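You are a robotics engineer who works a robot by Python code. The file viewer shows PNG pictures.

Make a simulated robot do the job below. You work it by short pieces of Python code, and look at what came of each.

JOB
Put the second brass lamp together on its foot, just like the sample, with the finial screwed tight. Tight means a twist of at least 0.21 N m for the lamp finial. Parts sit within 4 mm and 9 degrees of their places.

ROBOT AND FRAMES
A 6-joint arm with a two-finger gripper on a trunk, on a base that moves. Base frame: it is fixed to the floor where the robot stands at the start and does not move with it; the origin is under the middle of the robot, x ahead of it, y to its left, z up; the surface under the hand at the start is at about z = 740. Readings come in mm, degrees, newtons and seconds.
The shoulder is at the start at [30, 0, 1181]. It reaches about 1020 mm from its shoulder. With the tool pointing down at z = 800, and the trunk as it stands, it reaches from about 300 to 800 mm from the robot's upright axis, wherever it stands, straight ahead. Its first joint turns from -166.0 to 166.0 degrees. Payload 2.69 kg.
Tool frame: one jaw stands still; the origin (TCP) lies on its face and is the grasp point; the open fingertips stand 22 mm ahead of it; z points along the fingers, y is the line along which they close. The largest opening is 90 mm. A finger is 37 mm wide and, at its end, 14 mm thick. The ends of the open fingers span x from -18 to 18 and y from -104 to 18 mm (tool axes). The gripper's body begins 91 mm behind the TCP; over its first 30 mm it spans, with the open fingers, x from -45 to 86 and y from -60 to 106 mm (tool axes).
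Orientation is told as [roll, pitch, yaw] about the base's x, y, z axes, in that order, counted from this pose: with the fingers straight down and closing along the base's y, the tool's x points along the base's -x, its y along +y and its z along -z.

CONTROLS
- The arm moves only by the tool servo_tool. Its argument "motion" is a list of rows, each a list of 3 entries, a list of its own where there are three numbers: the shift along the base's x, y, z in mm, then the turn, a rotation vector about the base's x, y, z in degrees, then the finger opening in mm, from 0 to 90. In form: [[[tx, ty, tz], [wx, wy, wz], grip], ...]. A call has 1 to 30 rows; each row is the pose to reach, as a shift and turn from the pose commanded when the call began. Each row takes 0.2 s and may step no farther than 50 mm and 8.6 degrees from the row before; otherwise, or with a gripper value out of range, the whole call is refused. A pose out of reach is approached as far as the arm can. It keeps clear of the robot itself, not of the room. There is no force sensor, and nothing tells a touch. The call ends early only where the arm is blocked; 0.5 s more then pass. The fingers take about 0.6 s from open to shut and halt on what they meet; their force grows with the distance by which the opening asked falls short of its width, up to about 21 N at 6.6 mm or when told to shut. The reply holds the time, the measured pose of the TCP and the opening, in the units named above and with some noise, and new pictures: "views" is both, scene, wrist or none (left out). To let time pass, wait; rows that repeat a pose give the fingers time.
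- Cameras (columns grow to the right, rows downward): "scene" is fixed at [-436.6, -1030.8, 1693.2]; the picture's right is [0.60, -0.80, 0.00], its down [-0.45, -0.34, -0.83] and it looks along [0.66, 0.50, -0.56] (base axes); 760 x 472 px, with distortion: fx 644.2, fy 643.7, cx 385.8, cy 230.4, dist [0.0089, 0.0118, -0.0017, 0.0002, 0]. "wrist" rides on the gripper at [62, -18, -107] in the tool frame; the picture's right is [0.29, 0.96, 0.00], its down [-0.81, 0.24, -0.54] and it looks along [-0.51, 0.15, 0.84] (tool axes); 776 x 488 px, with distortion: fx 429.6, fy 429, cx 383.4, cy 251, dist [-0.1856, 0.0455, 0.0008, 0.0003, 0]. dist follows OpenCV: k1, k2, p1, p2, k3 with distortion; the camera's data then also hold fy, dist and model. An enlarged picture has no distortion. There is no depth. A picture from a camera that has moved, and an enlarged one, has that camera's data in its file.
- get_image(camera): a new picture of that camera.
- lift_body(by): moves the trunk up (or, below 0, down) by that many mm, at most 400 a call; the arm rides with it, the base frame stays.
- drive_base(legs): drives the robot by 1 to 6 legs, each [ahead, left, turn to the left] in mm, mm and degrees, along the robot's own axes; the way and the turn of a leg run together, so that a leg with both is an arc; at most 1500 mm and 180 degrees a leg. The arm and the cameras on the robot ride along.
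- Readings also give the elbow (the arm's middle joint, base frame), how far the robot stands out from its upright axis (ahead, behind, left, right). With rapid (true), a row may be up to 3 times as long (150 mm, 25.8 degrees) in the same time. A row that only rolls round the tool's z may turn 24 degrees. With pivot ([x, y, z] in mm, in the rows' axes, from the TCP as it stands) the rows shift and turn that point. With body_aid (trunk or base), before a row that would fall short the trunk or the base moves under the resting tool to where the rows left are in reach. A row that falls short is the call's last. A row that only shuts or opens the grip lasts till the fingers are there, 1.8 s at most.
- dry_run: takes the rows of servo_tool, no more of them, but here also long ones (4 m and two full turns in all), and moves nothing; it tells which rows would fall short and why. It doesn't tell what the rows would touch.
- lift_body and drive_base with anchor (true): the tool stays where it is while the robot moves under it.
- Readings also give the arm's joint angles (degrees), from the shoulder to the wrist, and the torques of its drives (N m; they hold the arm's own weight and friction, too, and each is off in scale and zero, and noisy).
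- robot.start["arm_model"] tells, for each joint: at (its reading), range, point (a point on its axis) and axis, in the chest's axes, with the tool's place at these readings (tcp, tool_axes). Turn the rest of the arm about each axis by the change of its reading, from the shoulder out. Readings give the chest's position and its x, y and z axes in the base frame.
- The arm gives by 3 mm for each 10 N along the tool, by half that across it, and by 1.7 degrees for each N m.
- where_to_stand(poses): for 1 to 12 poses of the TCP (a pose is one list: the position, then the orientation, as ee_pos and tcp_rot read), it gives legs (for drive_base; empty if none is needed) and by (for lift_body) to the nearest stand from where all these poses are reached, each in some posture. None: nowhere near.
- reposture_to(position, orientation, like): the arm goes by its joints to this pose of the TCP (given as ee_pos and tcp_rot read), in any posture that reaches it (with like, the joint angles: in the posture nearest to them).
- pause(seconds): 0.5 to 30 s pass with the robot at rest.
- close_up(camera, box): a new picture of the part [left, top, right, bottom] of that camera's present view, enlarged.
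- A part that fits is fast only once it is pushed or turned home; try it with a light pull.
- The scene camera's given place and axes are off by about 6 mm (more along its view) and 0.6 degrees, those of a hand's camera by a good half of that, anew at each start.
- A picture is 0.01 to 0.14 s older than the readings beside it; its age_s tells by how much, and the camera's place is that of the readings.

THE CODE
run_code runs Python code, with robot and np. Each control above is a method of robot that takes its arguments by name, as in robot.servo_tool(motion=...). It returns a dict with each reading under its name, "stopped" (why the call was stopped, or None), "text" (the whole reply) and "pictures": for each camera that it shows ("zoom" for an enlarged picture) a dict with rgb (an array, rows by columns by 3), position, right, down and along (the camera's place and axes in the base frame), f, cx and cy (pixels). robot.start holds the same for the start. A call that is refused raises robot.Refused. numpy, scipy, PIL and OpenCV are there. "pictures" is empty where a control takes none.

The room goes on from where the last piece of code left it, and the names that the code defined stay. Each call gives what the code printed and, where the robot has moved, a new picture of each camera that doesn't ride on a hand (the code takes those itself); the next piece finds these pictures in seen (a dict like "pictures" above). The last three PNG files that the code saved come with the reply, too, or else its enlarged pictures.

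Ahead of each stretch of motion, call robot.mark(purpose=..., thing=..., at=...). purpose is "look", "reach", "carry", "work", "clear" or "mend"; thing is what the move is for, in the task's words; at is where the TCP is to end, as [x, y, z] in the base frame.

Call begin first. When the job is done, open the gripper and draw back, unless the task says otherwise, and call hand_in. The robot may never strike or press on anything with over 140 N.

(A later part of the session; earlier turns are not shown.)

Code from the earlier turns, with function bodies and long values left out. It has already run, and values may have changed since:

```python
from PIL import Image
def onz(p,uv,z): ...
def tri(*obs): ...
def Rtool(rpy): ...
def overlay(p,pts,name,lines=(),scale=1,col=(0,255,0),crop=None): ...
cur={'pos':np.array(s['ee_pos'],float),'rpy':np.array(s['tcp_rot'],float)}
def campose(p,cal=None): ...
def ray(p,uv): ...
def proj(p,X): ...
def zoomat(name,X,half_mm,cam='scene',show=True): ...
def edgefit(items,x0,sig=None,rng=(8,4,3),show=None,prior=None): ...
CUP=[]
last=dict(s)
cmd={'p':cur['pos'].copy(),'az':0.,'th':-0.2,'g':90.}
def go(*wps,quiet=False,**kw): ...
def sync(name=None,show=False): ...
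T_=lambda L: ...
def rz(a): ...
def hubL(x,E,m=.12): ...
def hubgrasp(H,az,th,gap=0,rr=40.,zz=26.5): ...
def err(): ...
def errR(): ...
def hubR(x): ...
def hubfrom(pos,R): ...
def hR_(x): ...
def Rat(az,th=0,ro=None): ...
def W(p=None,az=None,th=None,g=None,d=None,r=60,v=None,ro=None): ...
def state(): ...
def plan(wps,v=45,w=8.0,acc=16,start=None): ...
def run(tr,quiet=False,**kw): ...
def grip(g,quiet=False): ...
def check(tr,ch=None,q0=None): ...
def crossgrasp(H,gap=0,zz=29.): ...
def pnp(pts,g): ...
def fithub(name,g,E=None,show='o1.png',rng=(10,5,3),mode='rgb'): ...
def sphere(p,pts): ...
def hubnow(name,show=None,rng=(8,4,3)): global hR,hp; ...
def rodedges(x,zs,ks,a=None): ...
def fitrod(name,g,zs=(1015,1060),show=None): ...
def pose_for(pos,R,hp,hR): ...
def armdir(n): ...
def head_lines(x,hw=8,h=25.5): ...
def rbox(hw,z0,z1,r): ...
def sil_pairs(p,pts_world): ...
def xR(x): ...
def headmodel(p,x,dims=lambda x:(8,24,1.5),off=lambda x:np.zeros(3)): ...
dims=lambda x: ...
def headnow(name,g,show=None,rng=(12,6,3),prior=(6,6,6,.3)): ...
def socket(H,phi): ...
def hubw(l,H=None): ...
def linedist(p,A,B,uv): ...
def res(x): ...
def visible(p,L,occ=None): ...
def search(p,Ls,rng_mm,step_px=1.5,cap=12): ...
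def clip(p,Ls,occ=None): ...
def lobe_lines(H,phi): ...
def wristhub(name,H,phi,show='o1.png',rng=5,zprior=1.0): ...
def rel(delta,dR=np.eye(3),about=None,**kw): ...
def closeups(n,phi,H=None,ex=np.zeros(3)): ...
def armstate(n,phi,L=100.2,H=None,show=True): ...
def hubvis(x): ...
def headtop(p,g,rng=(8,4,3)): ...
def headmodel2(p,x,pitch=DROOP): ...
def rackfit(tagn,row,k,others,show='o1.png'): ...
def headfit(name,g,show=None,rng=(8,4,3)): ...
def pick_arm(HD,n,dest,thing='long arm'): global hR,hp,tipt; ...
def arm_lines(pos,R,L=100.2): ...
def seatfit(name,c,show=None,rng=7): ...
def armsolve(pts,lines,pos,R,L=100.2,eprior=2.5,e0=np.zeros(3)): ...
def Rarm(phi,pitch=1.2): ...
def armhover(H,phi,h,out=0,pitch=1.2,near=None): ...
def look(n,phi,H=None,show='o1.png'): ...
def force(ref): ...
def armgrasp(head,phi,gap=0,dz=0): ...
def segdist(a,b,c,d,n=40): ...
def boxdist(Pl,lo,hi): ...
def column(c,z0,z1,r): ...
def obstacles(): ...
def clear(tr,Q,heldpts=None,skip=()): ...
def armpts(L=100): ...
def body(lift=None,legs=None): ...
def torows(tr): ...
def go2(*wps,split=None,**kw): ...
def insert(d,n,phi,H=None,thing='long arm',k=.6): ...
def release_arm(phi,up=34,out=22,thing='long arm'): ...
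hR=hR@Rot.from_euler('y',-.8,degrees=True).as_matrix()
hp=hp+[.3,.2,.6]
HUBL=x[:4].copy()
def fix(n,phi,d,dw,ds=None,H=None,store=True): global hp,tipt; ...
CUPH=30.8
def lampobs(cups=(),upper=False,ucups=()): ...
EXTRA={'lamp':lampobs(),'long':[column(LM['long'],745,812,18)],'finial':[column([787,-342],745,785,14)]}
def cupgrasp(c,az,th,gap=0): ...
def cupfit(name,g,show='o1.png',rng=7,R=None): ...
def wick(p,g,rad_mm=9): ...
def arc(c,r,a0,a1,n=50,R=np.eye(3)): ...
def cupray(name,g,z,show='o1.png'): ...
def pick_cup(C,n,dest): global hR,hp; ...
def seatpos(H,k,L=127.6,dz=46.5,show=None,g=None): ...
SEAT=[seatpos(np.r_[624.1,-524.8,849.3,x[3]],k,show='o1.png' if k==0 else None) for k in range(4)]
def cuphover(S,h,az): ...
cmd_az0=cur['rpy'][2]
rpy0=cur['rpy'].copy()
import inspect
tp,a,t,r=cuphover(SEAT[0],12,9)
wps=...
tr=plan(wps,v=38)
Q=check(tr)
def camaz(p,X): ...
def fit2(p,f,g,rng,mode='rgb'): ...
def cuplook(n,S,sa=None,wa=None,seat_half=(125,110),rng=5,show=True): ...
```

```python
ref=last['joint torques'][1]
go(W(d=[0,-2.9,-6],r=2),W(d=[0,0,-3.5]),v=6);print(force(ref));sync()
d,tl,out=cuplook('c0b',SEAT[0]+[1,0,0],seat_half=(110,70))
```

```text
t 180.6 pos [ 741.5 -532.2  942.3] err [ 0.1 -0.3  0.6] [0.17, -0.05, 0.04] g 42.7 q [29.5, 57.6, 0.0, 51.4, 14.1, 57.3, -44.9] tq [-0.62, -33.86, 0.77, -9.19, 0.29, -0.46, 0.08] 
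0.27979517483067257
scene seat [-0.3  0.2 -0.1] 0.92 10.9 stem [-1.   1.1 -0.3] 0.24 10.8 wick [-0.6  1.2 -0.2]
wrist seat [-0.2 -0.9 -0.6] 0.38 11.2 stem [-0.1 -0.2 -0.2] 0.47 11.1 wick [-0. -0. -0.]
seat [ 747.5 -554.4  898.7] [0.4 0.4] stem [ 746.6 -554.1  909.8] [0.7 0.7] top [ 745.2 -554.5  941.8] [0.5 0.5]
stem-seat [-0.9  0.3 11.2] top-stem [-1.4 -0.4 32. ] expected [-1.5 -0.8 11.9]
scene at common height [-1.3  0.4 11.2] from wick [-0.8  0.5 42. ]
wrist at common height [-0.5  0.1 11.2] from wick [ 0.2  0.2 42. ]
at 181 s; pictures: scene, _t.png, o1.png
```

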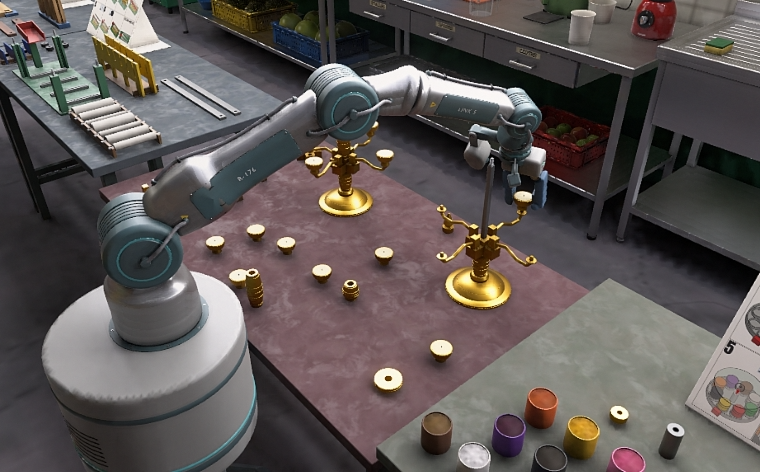

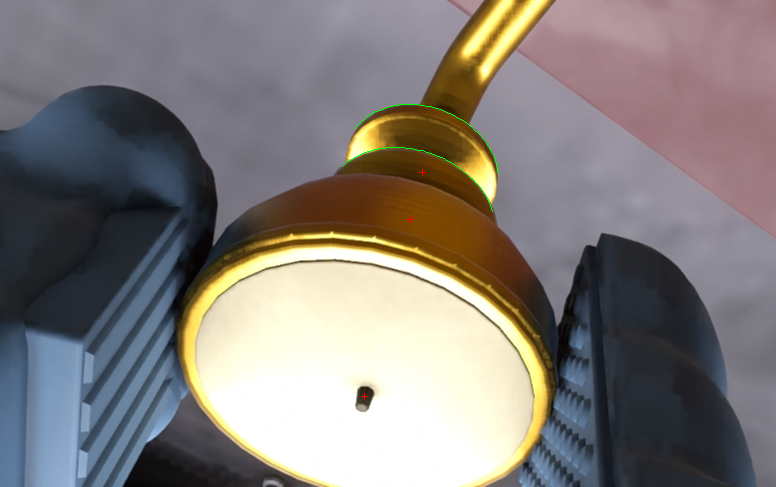

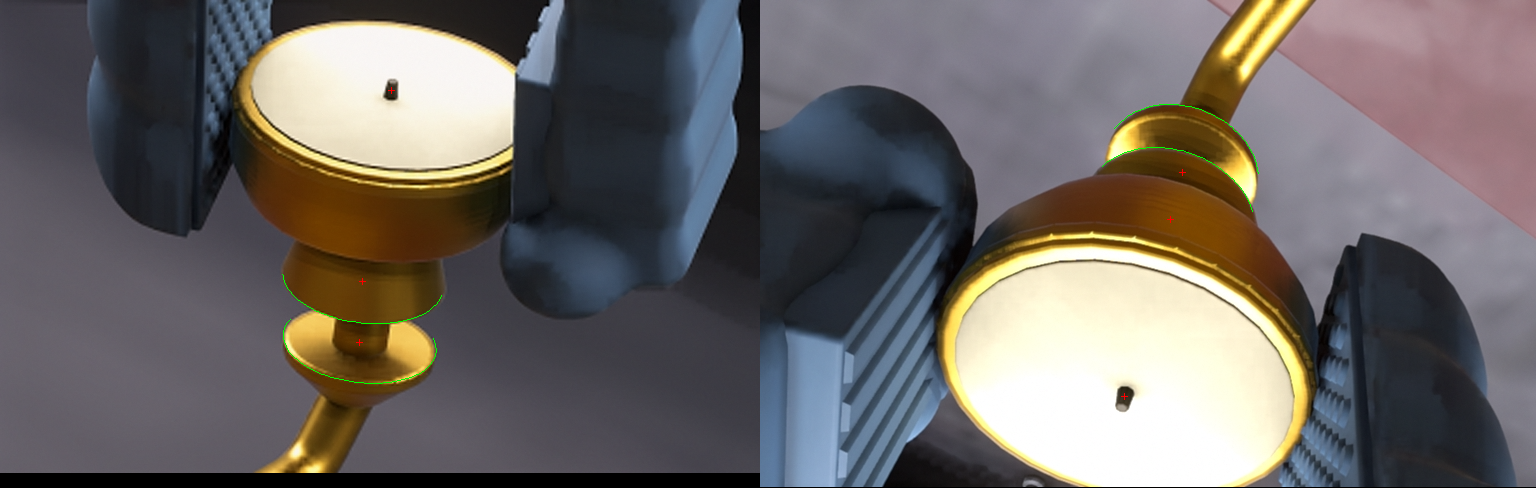

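```python
ref=last['joint torques'][1]
go(W(d=[.9,-.2,-1],r=1),W(d=[0,0,-6]),v=4);f=force(ref);print(f);assert f<5
robot.mark(purpose='work',thing='cup',at=(cur['pos']+[0,0,-7]).tolist())
go(W(d=[0,0,-7.5]),v=4);print(force(ref));sync()
zoomat('s1',SEAT[0]+[0,0,14],30);zoomat('w1z',SEAT[0]+[0,0,14],30,'wrist')
```

```text
t 181.4 pos [ 742.  -532.9  935.4] err [-0.3 -0.8  0.7] [0.2, -0.24, 0.08] g 42.7 q [29.5, 58.0, 0.0, 51.6, 14.3, 56.6, -45.3] tq [-0.12, -32.83, 1.26, -8.36, 0.03, 0.07, 0.24] 
1.3087908522612461
t 182.1 pos [ 742.1 -533.4  928.5] err [-0.2 -1.2  1.3] [0.11, -0.09, 0.06] g 42.7 q [29.5, 58.5, 0.0, 51.6, 14.3, 56.2, -45.4] tq [0.45, -32.71, 0.53, -7.94, -0.1, -0.05, 0.17] 
1.4606549350535913
at 182 s; pictures: scene, s1.png, w1z.png
```

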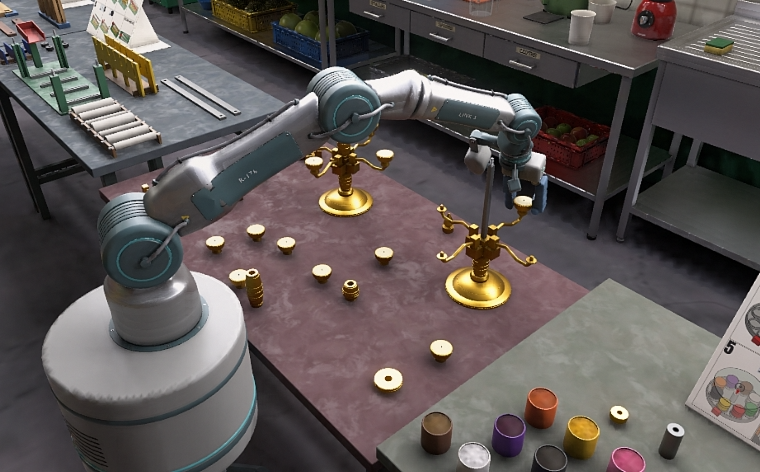

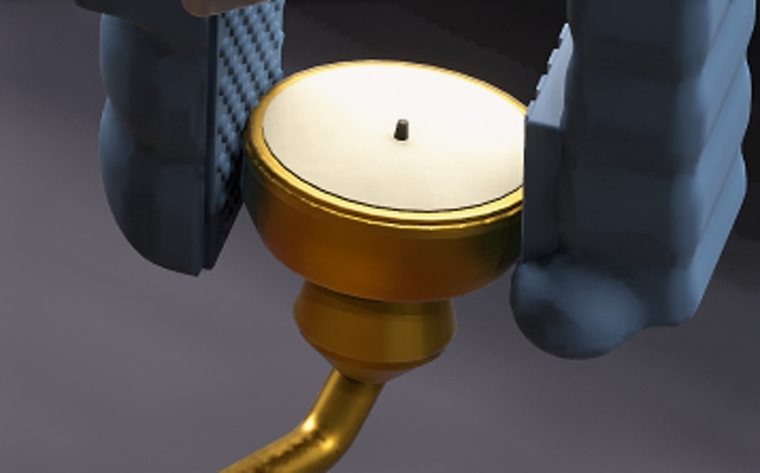

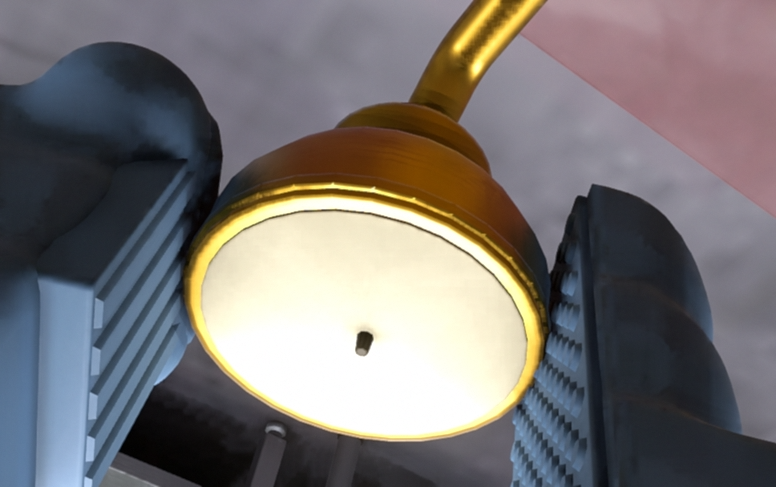

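```python
def cupscene(k):
    g=np.array(CUP[k]);p=zoomat('cs',g,30,show=False);uv=wick(p,g+[0,0,1.5]);x=onz(p,uv,g[2]+1.5)-[0,0,1.5];print('cup',k,g,'now',x);return x
for k in (6,4,7,3): cupscene(k)
EXTRA['lamp']=lampobs(cups=(0,))
C=np.array(CUP[6]);C[2]=771.8;gp=cupgrasp(C,30,18,5)
Ry=Rat(cmd['az'],cmd['th'])[:,1]
wps=[W(d=2.5*Ry+[4,0,8],g=56,r=3,v=8),W(d=[26,-2,28],r=20,v=25),W([785,-420,985],az=12,r=70),W([680,-280,950],az=26,r=60),W(gp+[-5,0,100],az=30,th=18,ro=0,g=58,r=40),W(gp+[-14,-6,52]+[0,4,0],v=22)]
tr=plan(wps,v=40);Q=check(tr);clear(tr,Q);print(tr[:,:6].round(0))
```

```text
cup 6 [ 576.3 -290.9  770.8] now [ 575.4 -291.5  770.8]
cup 4 [ 433.9 -215.9  770.8] now [ 433.2 -216.9  770.8]
cup 7 [ 385.4 -573.2  770.8] now [ 384.9 -574.1  770.8]
cup 3 [306.6 -74.6 770.5] now [306.  -76.2 770.5]
rows 16 err 0.0 min [ 13.   32.    0.   37.6  11.9  17.4 -89.2] max [ 29.   62.8   0.  118.4  46.8  65.3 -38.5] step [2.7 4.5 0.  9.4 6.4 4.8 7.8]
clearances under 40 mm: {('rod', 'housing'): (17, 0), ('rod', 'camera'): (14, 0), ('rod', 'ring'): (27, 0), ('rod', 'wrist'): (35, 0), ('lamp', 'fingers'): (-23, 0)}
[[ 745. -530.  934.    9.   18.   44.]
 [ 757. -531.  947.    9.   18.   56.]
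 [ 773. -518.  965.    9.   18.   56.]
 [ 778. -480.  973.   10.   18.   56.]
 [ 778. -441.  979.   12.   18.   56.]
 [ 766. -403.  978.   14.   18.   56.]
 [ 747. -369.  972.   17.   18.   56.]
 [ 723. -338.  964.   20.   18.   56.]
 [ 698. -308.  955.   23.   18.   56.]
 [ 668. -286.  941.   26.   18.   56.]
 [ 635. -276.  922.   27.   18.   57.]
 [ 601. -273.  902.   29.   18.   57.]
 [ 570. -270.  881.   29.   18.   58.]
 [ 552. -269.  857.   30.   18.   58.]
 [ 547. -270.  836.   30.   18.   58.]
 [ 545. -270.  825.   30.   18.   58.]]
at 182 s; pictures: 549_zoom.png, 550_zoom.png, 551_zoom.png
```

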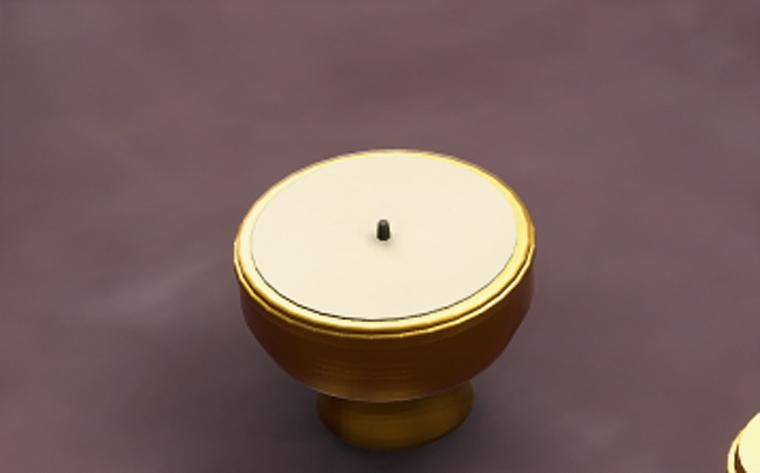

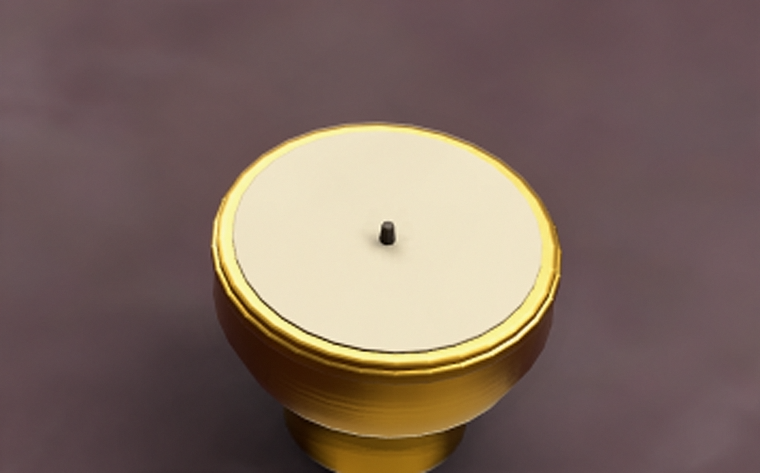

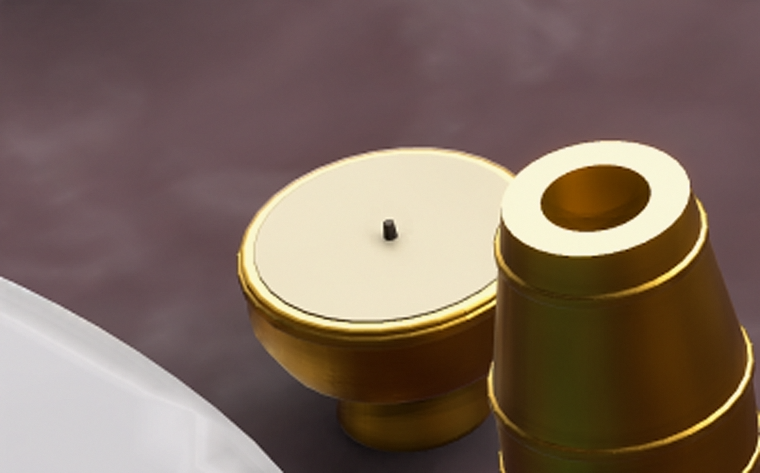

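```python
robot.mark(purpose='clear',thing='cup',at=[775,-525,965])
grip(56,True)
wps=[W(d=3*Ry+[2,0,3],r=2,v=5),W(d=[24,-2,34],r=20,v=22),W([785,-420,985],az=12,r=70),W([680,-280,950],az=26,r=60),W(gp+[-5,0,100],az=30,th=18,ro=0,g=58,r=40),W(gp+[-14,-6,52]+[0,4,0],v=22)]
tr=plan(wps,v=40);Q=check(tr);clear(tr,Q)
run(tr[:5],True) if False else None
robot.mark(purpose='reach',thing='cup',at=list(gp))
run(tr);sync('w1',True)
C=cupray('w6a',C,771.8)
S1=seatpos(HUBL,1,show='o2.png');seatpos(HUBL,2);seatpos(HUBL,3)
```

```text
rows 16 err 0.0 min [ 13.   32.    0.   39.5  11.9  17.4 -89.1] max [ 29.   61.9   0.  118.3  46.7  64.5 -38.6] step [2.7 4.4 0.  9.3 6.3 4.8 7.7]
clearances under 40 mm: {('rod', 'housing'): (17, 0), ('rod', 'camera'): (13, 0), ('rod', 'ring'): (26, 0), ('rod', 'wrist'): (34, 0), ('lamp', 'fingers'): (-23, 0)}
t 187.2 pos [ 546.7 -269.9  825. ] err [ 1.4  0.3 -0.1] [0.57, -0.02, 0.13] g 57.5 q [15.5, 36.3, 0.0, 118.4, 47.9, 18.2, -90.7] tq [0.22, -21.69, 0.91, -5.36, 0.1, 0.01, 0.13] 
cup [ 576.  -292.2  771.8] tool [  3.2 -34.5  54.7]
seat 1 [ 650.7 -400.   897.7] turn -12.27 over lobe 24.4 1.17 11.3
seat 2 [ 499.3 -495.5  895.4] turn -13.27 over lobe 22.1 0.45 12.0
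seat 3 [ 597.2 -649.9  895.3] turn -11.92 over lobe 22.0 0.76 11.8
at 187 s; pictures: scene, w1.png, o1.png, o2.png
```

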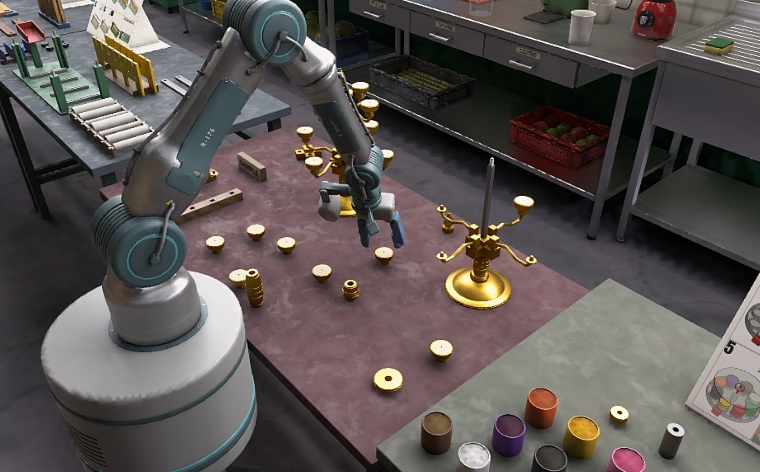

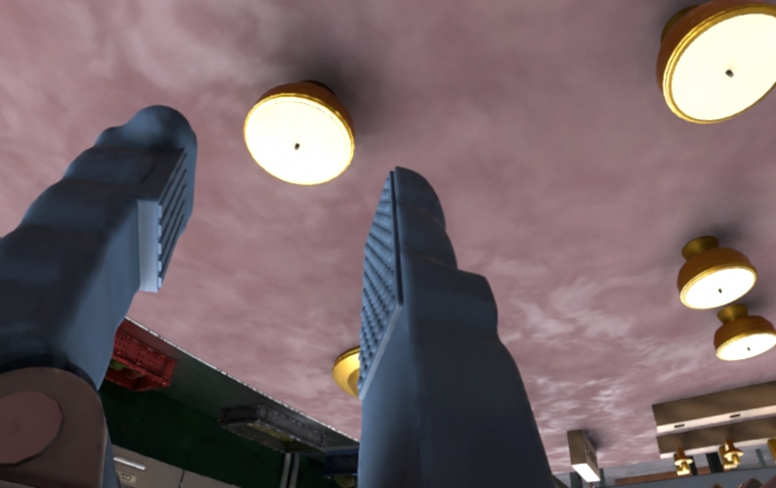

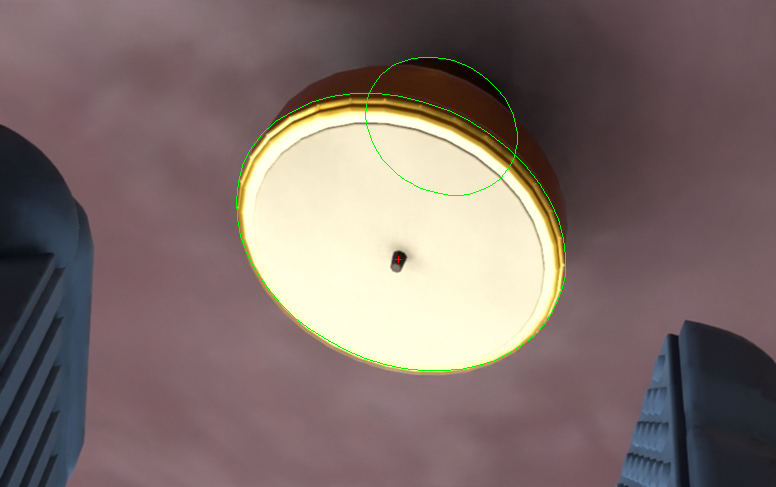

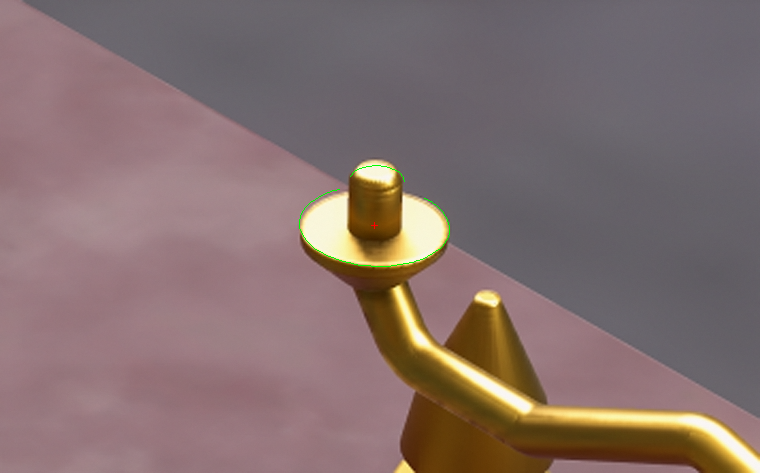

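```python
pick_cup(C,'6',S1+[-15,20,34]);cmd_az0=cur['rpy'][2];rpy0=cur['rpy'].copy();print(hp)
tp,a,t,r=cuphover(S1,7,45);print(tp,a,t,r)
wps=[W(d=[0,0,40],r=30,v=25),W([575,-290,925],az=36,r=60),W(tp+[-10,14,16],az=a,th=t,ro=r,r=20,v=30),W(tp-[1,-.5,1],v=10)]
tr=plan(wps,v=40);Q=check(tr);clear(tr,Q);print(tr[:,:6].round(0))
```

```text
t 188.6 pos [ 560.9 -272.5  772.3] err [ 1.4  0.5 -0.7] [0.31, -0.05, 0.0] g 57.5 q [15.2, 44.0, 0.0, 114.9, 59.0, 15.3, -102.1] tq [0.52, -24.1, 1.08, -5.01, 0.19, -0.1, 0.02] 
cup [ 574.9 -292.7  771.8] tool [ -1.8 -24.5   1. ]
t 189.7 pos [ 560.5 -272.7  773.8] err [1.  0.3 0.8] [0.43, 0.13, 0.21] g 42.8 q [15.3, 44.0, 0.0, 114.8, 58.1, 15.6, -101.3] tq [0.5, -23.75, 1.31, -4.57, 0.07, -0.15, 0.12] 
cup [ 575.6 -290.3  771.8] tool [ -3.4 -22.8   3. ]
[ -3.4 -22.8   3. ]
[ 631.7 -386.9  947.5] 45.143571331714725 18.1092544411077 0.43902211674859387
rows 11 err 0.0 min [ 15.2  30.9   0.   88.   22.6  15.6 -97.3] max [ 25.   43.2   0.  115.   54.4  49.8 -76.6] step [1.9 3.5 0.  5.5 8.2 5.6 7.1]
clearances under 40 mm: {('lamp', 'fingers'): (10, 10)}
[[ 560. -273.  783.   30.   18.    0.]
 [ 560. -273.  806.   30.   18.    0.]
 [ 563. -277.  838.   31.   18.    0.]
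 [ 568. -282.  874.   33.   18.    0.]
 [ 576. -293.  907.   36.   18.    0.]
 [ 587. -311.  931.   38.   18.    0.]
 [ 600. -334.  945.   41.   18.    0.]
 [ 612. -356.  956.   43.   18.    0.]
 [ 623. -375.  959.   45.   18.    0.]
 [ 628. -382.  952.   45.   18.    0.]
 [ 631. -386.  947.   45.   18.    0.]]
at 190 s; pictures: scene, 564_zoom.png, 567_zoom.png
```

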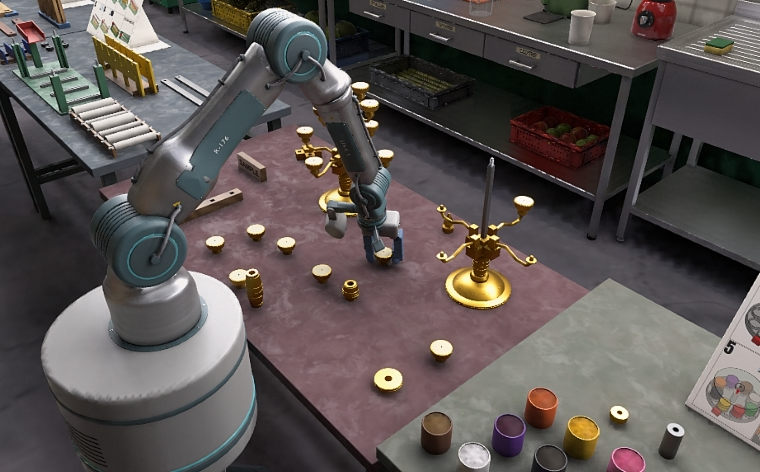

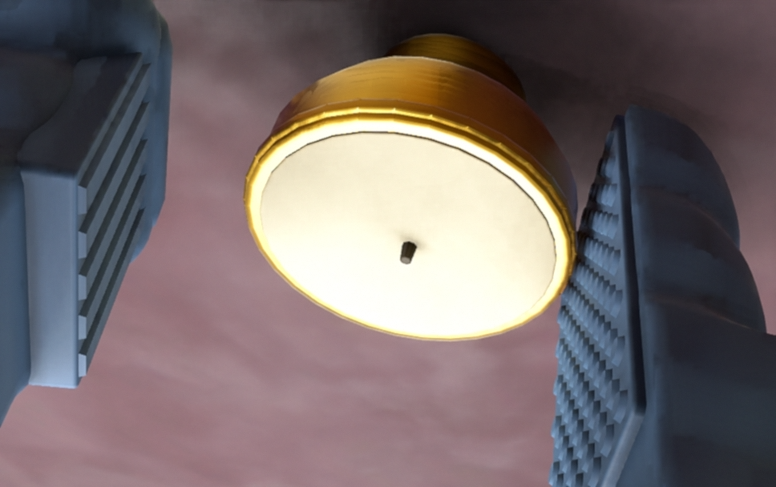

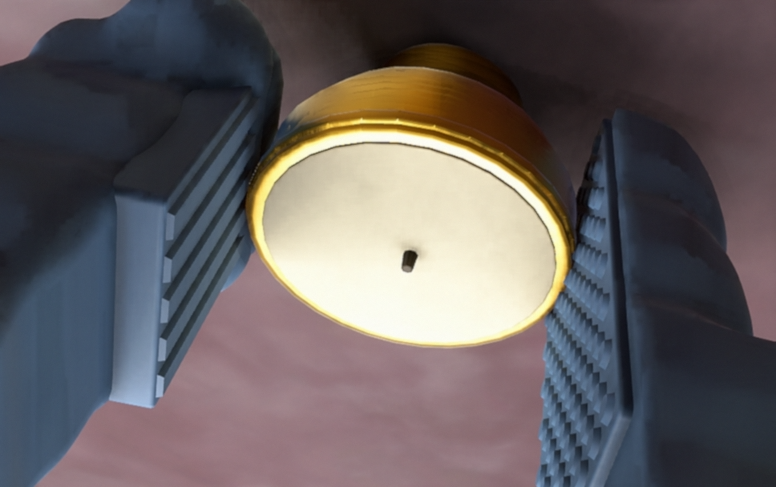

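```python
def clr(tr,gw=None,**k):
    Q=check(tr);t2=np.array(tr).copy()
    if gw: t2[:,5]=np.maximum(t2[:,5],gw)
    clear(t2,Q,**k);return Q
wps=[W(d=[0,0,40],r=30,v=25),W([572,-285,935],az=36,r=60),W(tp+[-10,14,18],az=a,th=t,ro=r,r=20,v=30),W(tp-[1,-.5,1],v=10)]
tr=plan(wps,v=40);clr(tr,43)
run(tr);sync();d,tl,out=cuplook('c1',S1,seat_half=(115,85))
```

```text
rows 11 err 0.0 min [ 15.2  29.9   0.   88.   22.5  15.7 -97.1] max [ 25.   43.1   0.  115.1  54.2  49.9 -75.7] step [2.1 3.8 0.  5.7 8.3 5.8 7.3]
clearances under 40 mm: {('lamp', 'fingers'): (10, 10)}
t 192.4 pos [ 630.1 -386.3  946.8] err [-0.5  0.1  0.3] [0.17, 0.22, -0.2] g 42.8 q [25.0, 38.0, 0.0, 88.7, 22.9, 49.7, -84.5] tq [-0.28, -27.31, 0.91, -7.9, 0.43, -0.23, 0.07] 
scene seat [-0.1  0.1 -0.1] 0.88 11.7 stem [-0.7  0.3 -0.6] 0.42 10.9 wick [-0.7  0.6 -0.4]
wrist seat [ 2.4 -0.2  1.5] 0.55 11.7 stem [ 0.2 -0.2 -0.1] 0.25 11.5 wick [0. 0. 0.]
seat [ 656.7 -396.8  893.2] [0.3 0.3] stem [ 650.7 -397.9  911.5] [0.2 0.2] top [ 651.4 -397.2  942.2] [0.1 0.1]
stem-seat [-5.9 -1.1 18.3] top-stem [ 0.7  0.7 30.7] expected [-1.7  0.7 16.2]
scene at common height [-6.  -1.3 18.3] from wick [-5.6 -1.  49.1]
wrist at common height [-6.2 -1.4 18.3] from wick [-7.  -2.1 49.1]
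at 192 s; pictures: scene, _t.png, o1.png
```

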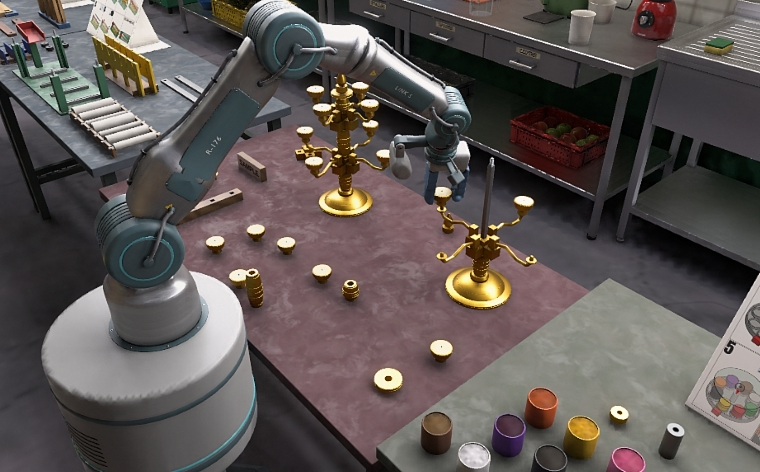

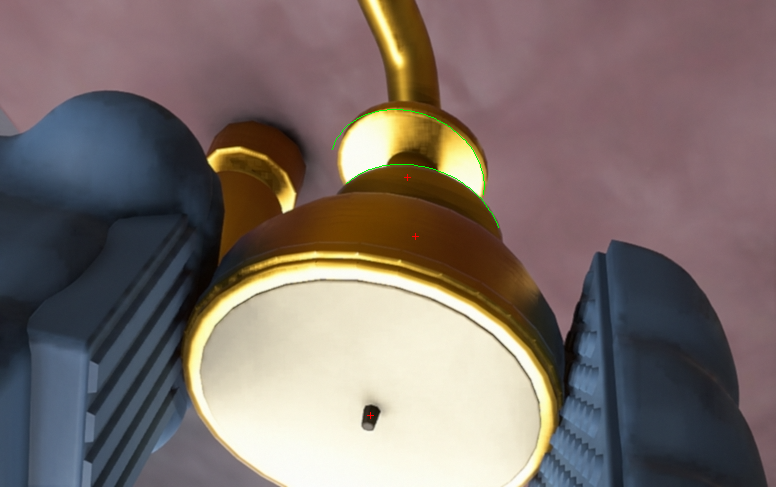

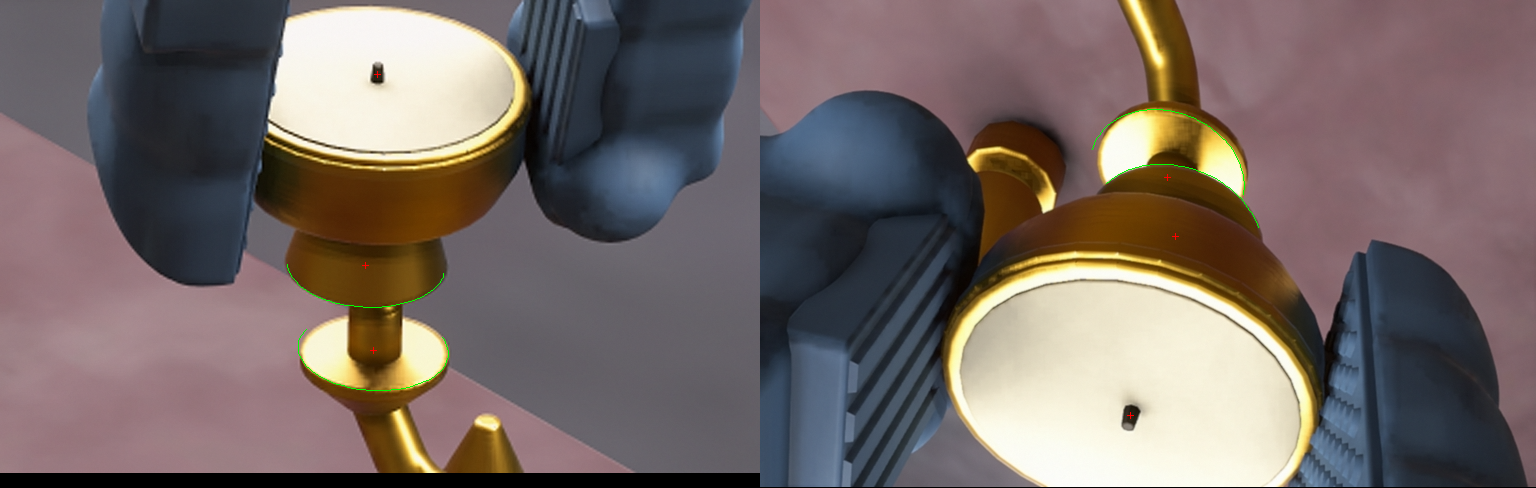

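```python
def fit3(p,f,g,rng,r0,mode='rgb'):
    o,R=campose(p);v=(g-o)/np.linalg.norm(g-o);u1=np.cross(v,[0,0,1.]);u1/=np.linalg.norm(u1);u2=np.cross(v,u1)
    e,sc=search(p,f(g,r0),rng);g2=g+e;F=lambda x:f(g2+x[0]*u1+x[1]*u2,r0+x[2])
    x,r=edgefit([(p,F,mode)],[0,0,0],rng=(7,4,2),prior=[5,5,.3]);return g2+x[0]*u1+x[1]*u2,r0+x[2],r
def cuplook(n,S,sa=(-85,85),wa=(-62,62),sh=(115,95),sz=1.2,show=True):
    S=np.array(S);top=T_(hp);up=Rtool(cur['rpy'])@hR@[0,0,1.];B=top-CUPH*up;ims=[];A=[];bb=[]
    for cam,span,h_ in (('scene',sa,sh[0]),('wrist',wa,sh[1])):
        if span is None: continue
        p=zoomat(cam[0]+n,(S+top)/2+[0,0,-3],30,cam,show=False);a=camaz(p,B)
        if cam=='scene': fs=lambda x,r:[arc(x,r,a-h_,a+h_,60)]
        else: fs=lambda x,r:[arc(x-[0,0,1.4],r,a-h_,a+h_,60)]
        fb=lambda x,r:[arc(x,r,a+span[0],a+span[1],50)]
        s,r1,c1=fit3(p,fs,S,5,10.9,'rgb' if cam=='scene' else 'gold');b,c2,_=fit2(p,lambda x:fb(x,11.5),B,3)
        o,_=campose(p);v=(S-o)/np.linalg.norm(S-o);u1=np.cross(v,[0,0,1.]);u1/=np.linalg.norm(u1);u2=np.cross(v,u1)
        print(cam,'seat',s-S,round(r1,2),round(c1,2),'stem',b-B,round(c2,2),'lateral',round((b-s)@u1,2))
        A+=[u1/.35,u2/.6];bb+=[(b-s)@u1/.35,(b-s)@u2/.6]
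        overlay(p,[s,b],'_t.jpg',fs(s,r1)+fb(b,11.5));ims.append(Image.open('_t.jpg').copy())
    A+=[np.array([0,0,1/sz]),np.array([1/3,0,0]),np.array([0,1/3,0])];bb+=[(B-S)[2]/sz,(B-S)[0]/3,(B-S)[1]/3];d=np.linalg.lstsq(np.array(A),np.array(bb),rcond=None)[0]
    print('stem-seat',d,'expected',B-S,'res',np.array(A)@d-bb)
    if show:
        im=Image.new('RGB',(sum(i.width for i in ims),488));x=0
        for i in ims: im.paste(i,(x,0));x+=i.width
        im.save('o1.png')
    return d
d=cuplook('c1',S1)
```

```text
scene seat [-0.2 -0.  -0.3] 10.72 0.61 stem [-0.8  0.3 -0.6] 0.44 lateral -1.98
wrist seat [2.2 0.1 1.6] 10.22 0.28 stem [ 0.2 -0.1 -0.1] 0.29 lateral -2.82
stem-seat [-4.5 -0.3 16.9] expected [-1.7  0.7 16.2] res [ 0.   0.9  0.1 -0.9  0.6 -0.9 -0.3]
at 192 s; pictures: o1.png
```

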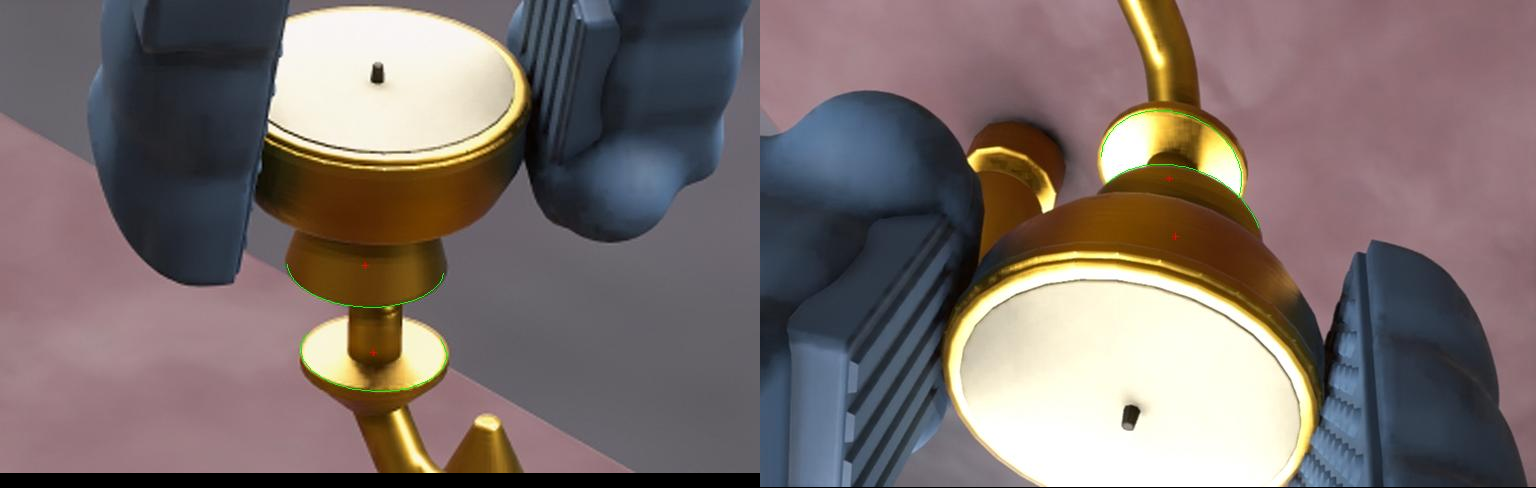

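```python
src=inspect.getsource(cuplook).replace("arc(x-[0,0,1.4],r","arc(x,r").replace("5,10.9,'rgb' if cam=='scene' else 'gold'","5,10.5,'rgb'")
exec(src);d=cuplook('c1',S1)
```

```text
scene seat [-0.3 -0.  -0.4] 10.67 0.6 stem [-0.8  0.3 -0.6] 0.41 lateral -1.94
wrist seat [ 2.  -0.3  1.1] 10.51 0.47 stem [ 0.2 -0.1 -0.1] 0.26 lateral -2.95
stem-seat [-4.2 -0.  16.9] expected [-1.7  0.7 16.2] res [-0.4  0.6  0.5 -0.4  0.5 -0.8 -0.2]
at 192 s; pictures: o1.png
```

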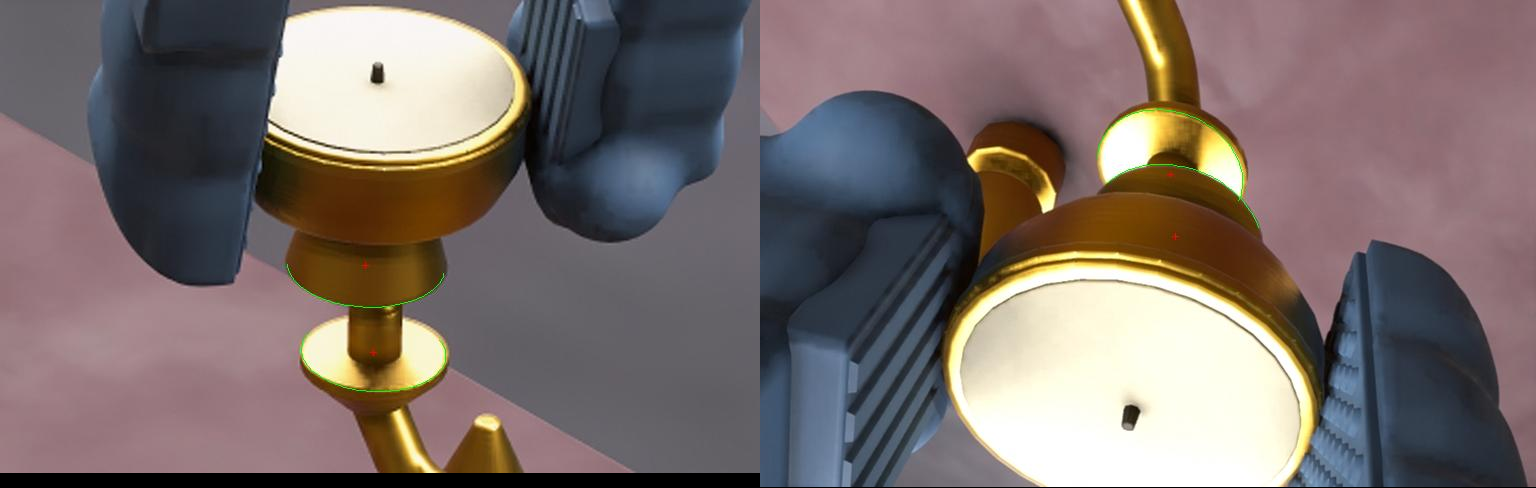

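```python
def cupdown(d,n,S,press=2.5,**k):
    """centre at the pin's tip, measure, and go on down"""
    go(W(d=[-d[0],-d[1],-(d[2]-11.6)*.55],r=2),W(d=[0,0,-(d[2]-11.6)*.45]),v=5);sync()
    return cuplook(n,S,sh=(110,70),**k)
def cupseat(d,S,press=3):
    ref=last['joint torques'][1];z0=cmd['p'][2]-d[2]
    go(W(d=[-.8*d[0],-.8*d[1],-max(d[2]-10.6,.3)],r=1),W(d=[0,0,-6]),v=4);f=force(ref);print('force',f);assert f<5
    robot.mark(purpose='work',thing='cup',at=(cur['pos']+[0,0,-7]).tolist())
    go(W(d=[0,0,z0-press-cmd['p'][2]]),v=4);print('force',force(ref));sync()
    zoomat('s1',S+[0,0,14],30);zoomat('w1z',S+[0,0,14],30,'wrist')
d=cupdown(d-[0,.3,0],'c1b',S1+[1,0,0])
```

```text
t 193.2 pos [ 634.5 -385.5  941.2] err [-0.3  0.6 -0.1] [0.17, 0.17, -0.04] g 42.8 q [24.7, 38.9, 0.0, 87.8, 22.9, 49.6, -84.2] tq [0.77, -27.62, 1.06, -7.66, 0.6, -0.25, 0.02] 
scene seat [-0.8  0.2 -0.8] 10.64 0.5 stem [-0.2  0.1 -0.1] 0.49 lateral 0.08
wrist seat [0.4 0.1 0.2] 10.55 0.58 stem [ 0.1 -0.1 -0.1] 0.37 lateral 0.06
stem-seat [ 1.   0.7 11.6] expected [ 1.7  1.5 10.6] res [-0.4  0.8  0.4 -0.4  0.9 -0.2 -0.3]
at 193 s; pictures: scene, o1.png
```

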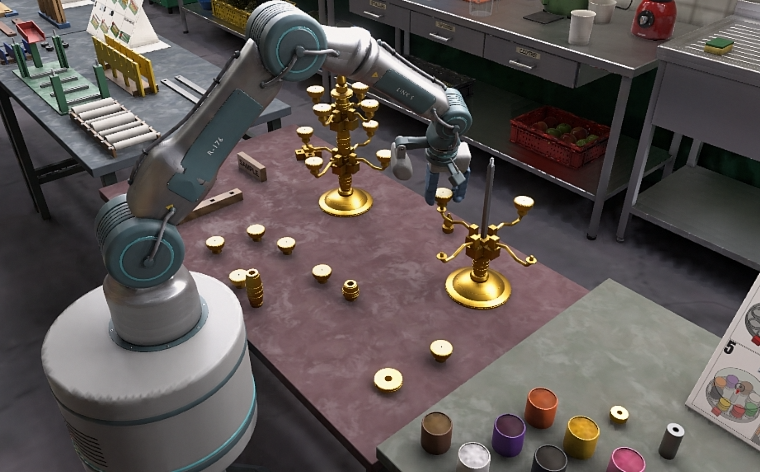

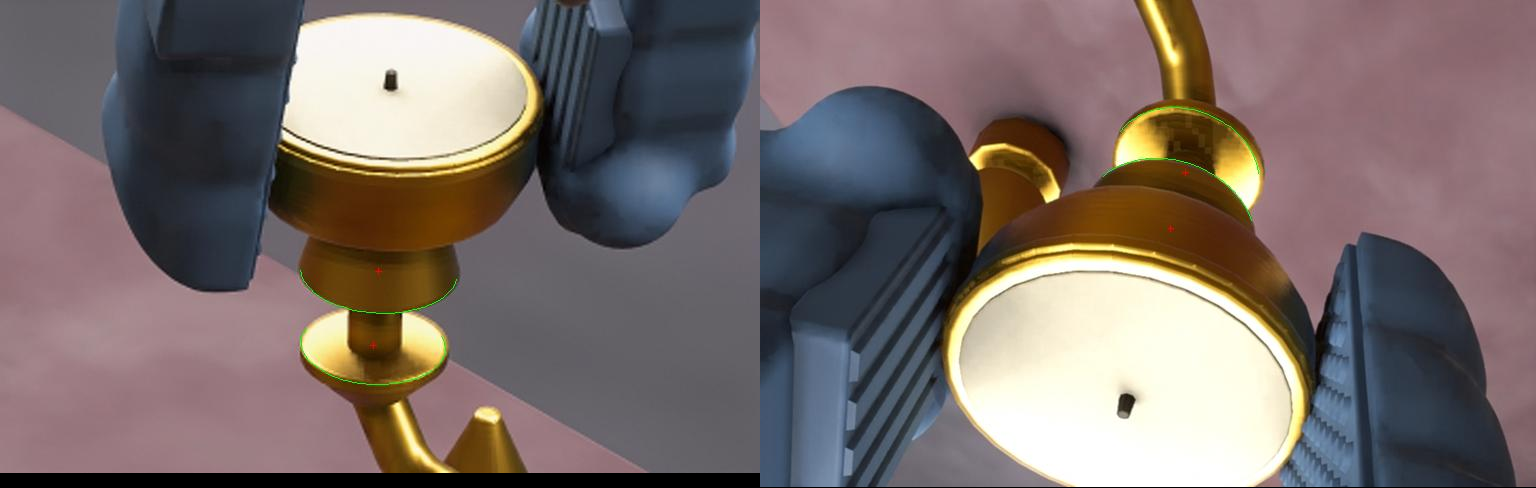

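```python
cupseat(d*[.6,.3,1],S1)
```

```text
t 194.0 pos [ 636.6 -387.1  935.1] err [ 2.2 -0.8  0.8] [0.31, 0.16, -0.09] g 42.8 q [24.9, 39.5, 0.0, 87.9, 23.3, 49.2, -85.0] tq [-0.03, -28.02, 1.31, -7.48, 0.53, -0.33, 0.01] 
force -0.6281336421831387
t 194.7 pos [ 634.8 -386.6  928.9] err [ 0.4 -0.4  2.2] [0.38, 0.01, -0.06] g 42.8 q [24.9, 40.0, 0.0, 88.2, 23.7, 48.3, -85.5] tq [1.78, -25.03, 0.67, -7.38, -0.23, -0.62, 0.17] 
force 4.076294631640257
at 195 s; pictures: scene, s1.png, w1z.png
```

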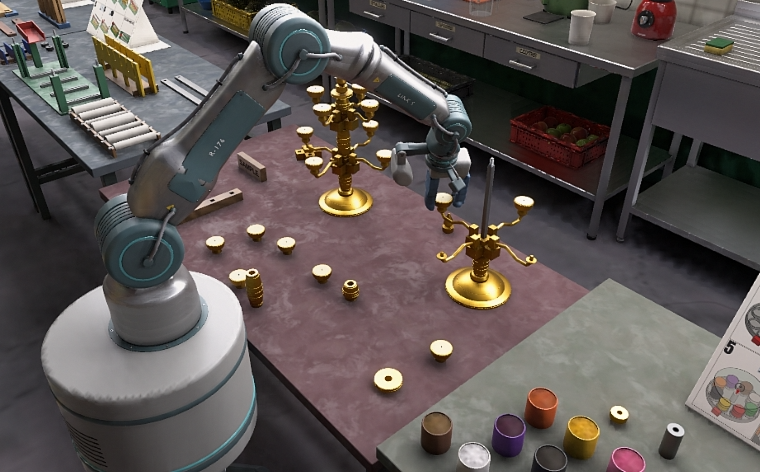

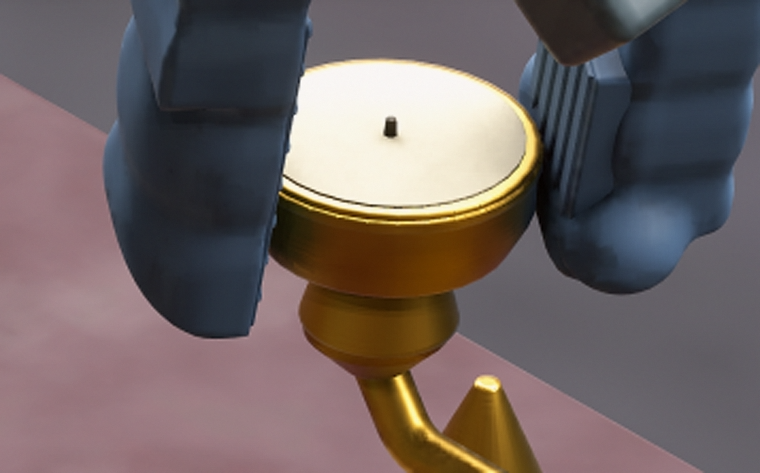

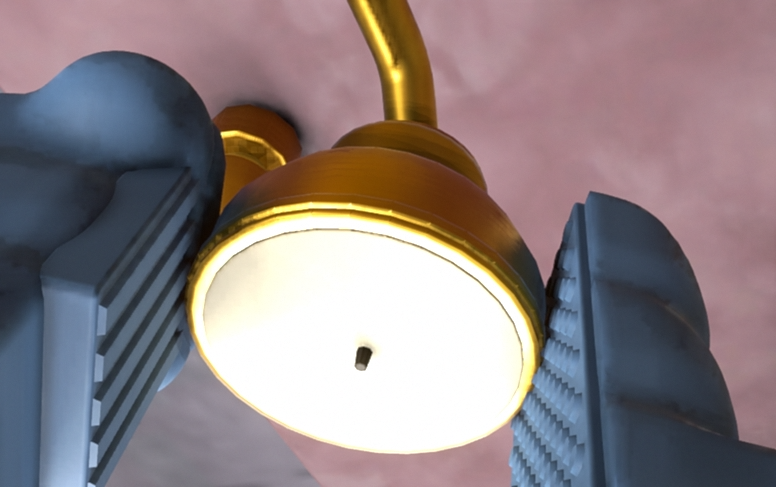

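```python
def letgo(out=[0,0,0],up=34):
    robot.mark(purpose='clear',thing='cup',at=(cur['pos']+out+np.array([0,0,up])).tolist());grip(56,True);Ry=Rat(cmd['az'],cmd['th'])[:,1]
    return [W(d=3*Ry+[0,0,4],r=2,v=5),W(d=np.array(out)+[0,0,up],r=18,v=22)]
def hoverpt(C,az): return cupgrasp(C,az,18,5)-54*Rat(az,18)[:,2]
EXTRA['lamp']=lampobs(cups=(0,1))
C=np.array([433.6,-216.8,771.8]);AZ=62
Ry=Rat(cmd['az'],cmd['th'])[:,1]
mid=[W([500,-275,950],az=58,r=70),W(hoverpt(C,AZ)+[0,0,45],az=AZ,th=18,ro=0,g=58,r=30),W(hoverpt(C,AZ),v=22)]
tr=plan([W(d=3*Ry+[0,0,4],r=2,v=5),W(d=[-8,-4,40],r=18,v=22)]+mid,v=40);clr(tr,56);print(tr[:,:4].round())
```

```text
rows 13 err 0.0 min [  16.9   20.6    0.    88.3   22.3   19.9 -140. ] max [ 25.   39.7   0.  138.4  62.9  51.2 -84.2] step [1.3 3.7 0.  7.2 8.9 4.7 9.9]
clearances under 40 mm: {('lamp', 'fingers'): (-23, 0)}
[[ 632. -384.  931.   45.]
 [ 629. -386.  949.   45.]
 [ 617. -381.  968.   46.]
 [ 589. -356.  965.   49.]
 [ 560. -330.  960.   52.]
 [ 531. -304.  954.   55.]
 [ 502. -281.  943.   57.]
 [ 473. -261.  926.   59.]
 [ 444. -245.  905.   60.]
 [ 416. -230.  882.   61.]
 [ 401. -222.  857.   62.]
 [ 400. -221.  835.   62.]
 [ 400. -221.  824.   62.]]
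at 195 s; pictures: none, as the robot has not moved
```

```python
w0=letgo([-8,-4,0],42);tr=plan(w0+mid,v=40)
run(tr[:3],True) if False else None
robot.mark(purpose='reach',thing='cup',at=list(cupgrasp(C,AZ,18)))
run(tr);sync('w1',True);C=cupray('w4a',C,771.8);S2=seatpos(HUBL,2,show='o2.png');seatpos(HUBL,3)
```

```text
t 198.6 pos [ 401.  -219.4  825.3] err [1.3 2.1 0.8] [0.06, 0.28, 0.06] g 57.2 q [16.8, 28.8, 0.0, 138.4, 62.8, 20.0, -139.8] tq [-0.19, -17.7, 1.22, -3.75, 0.03, 0.19, 0.03] 
cup [ 435.8 -215.3  771.8] tool [ -2.6 -29.2  56.9]
seat 2 [ 499.6 -494.9  897.8] turn -13.58 over lobe 24.5 0.6 12.0
seat 3 [ 596.6 -649.6  896.3] turn -12.19 over lobe 23.0 0.79 11.6
at 199 s; pictures: scene, w1.png, o1.png, o2.png
```

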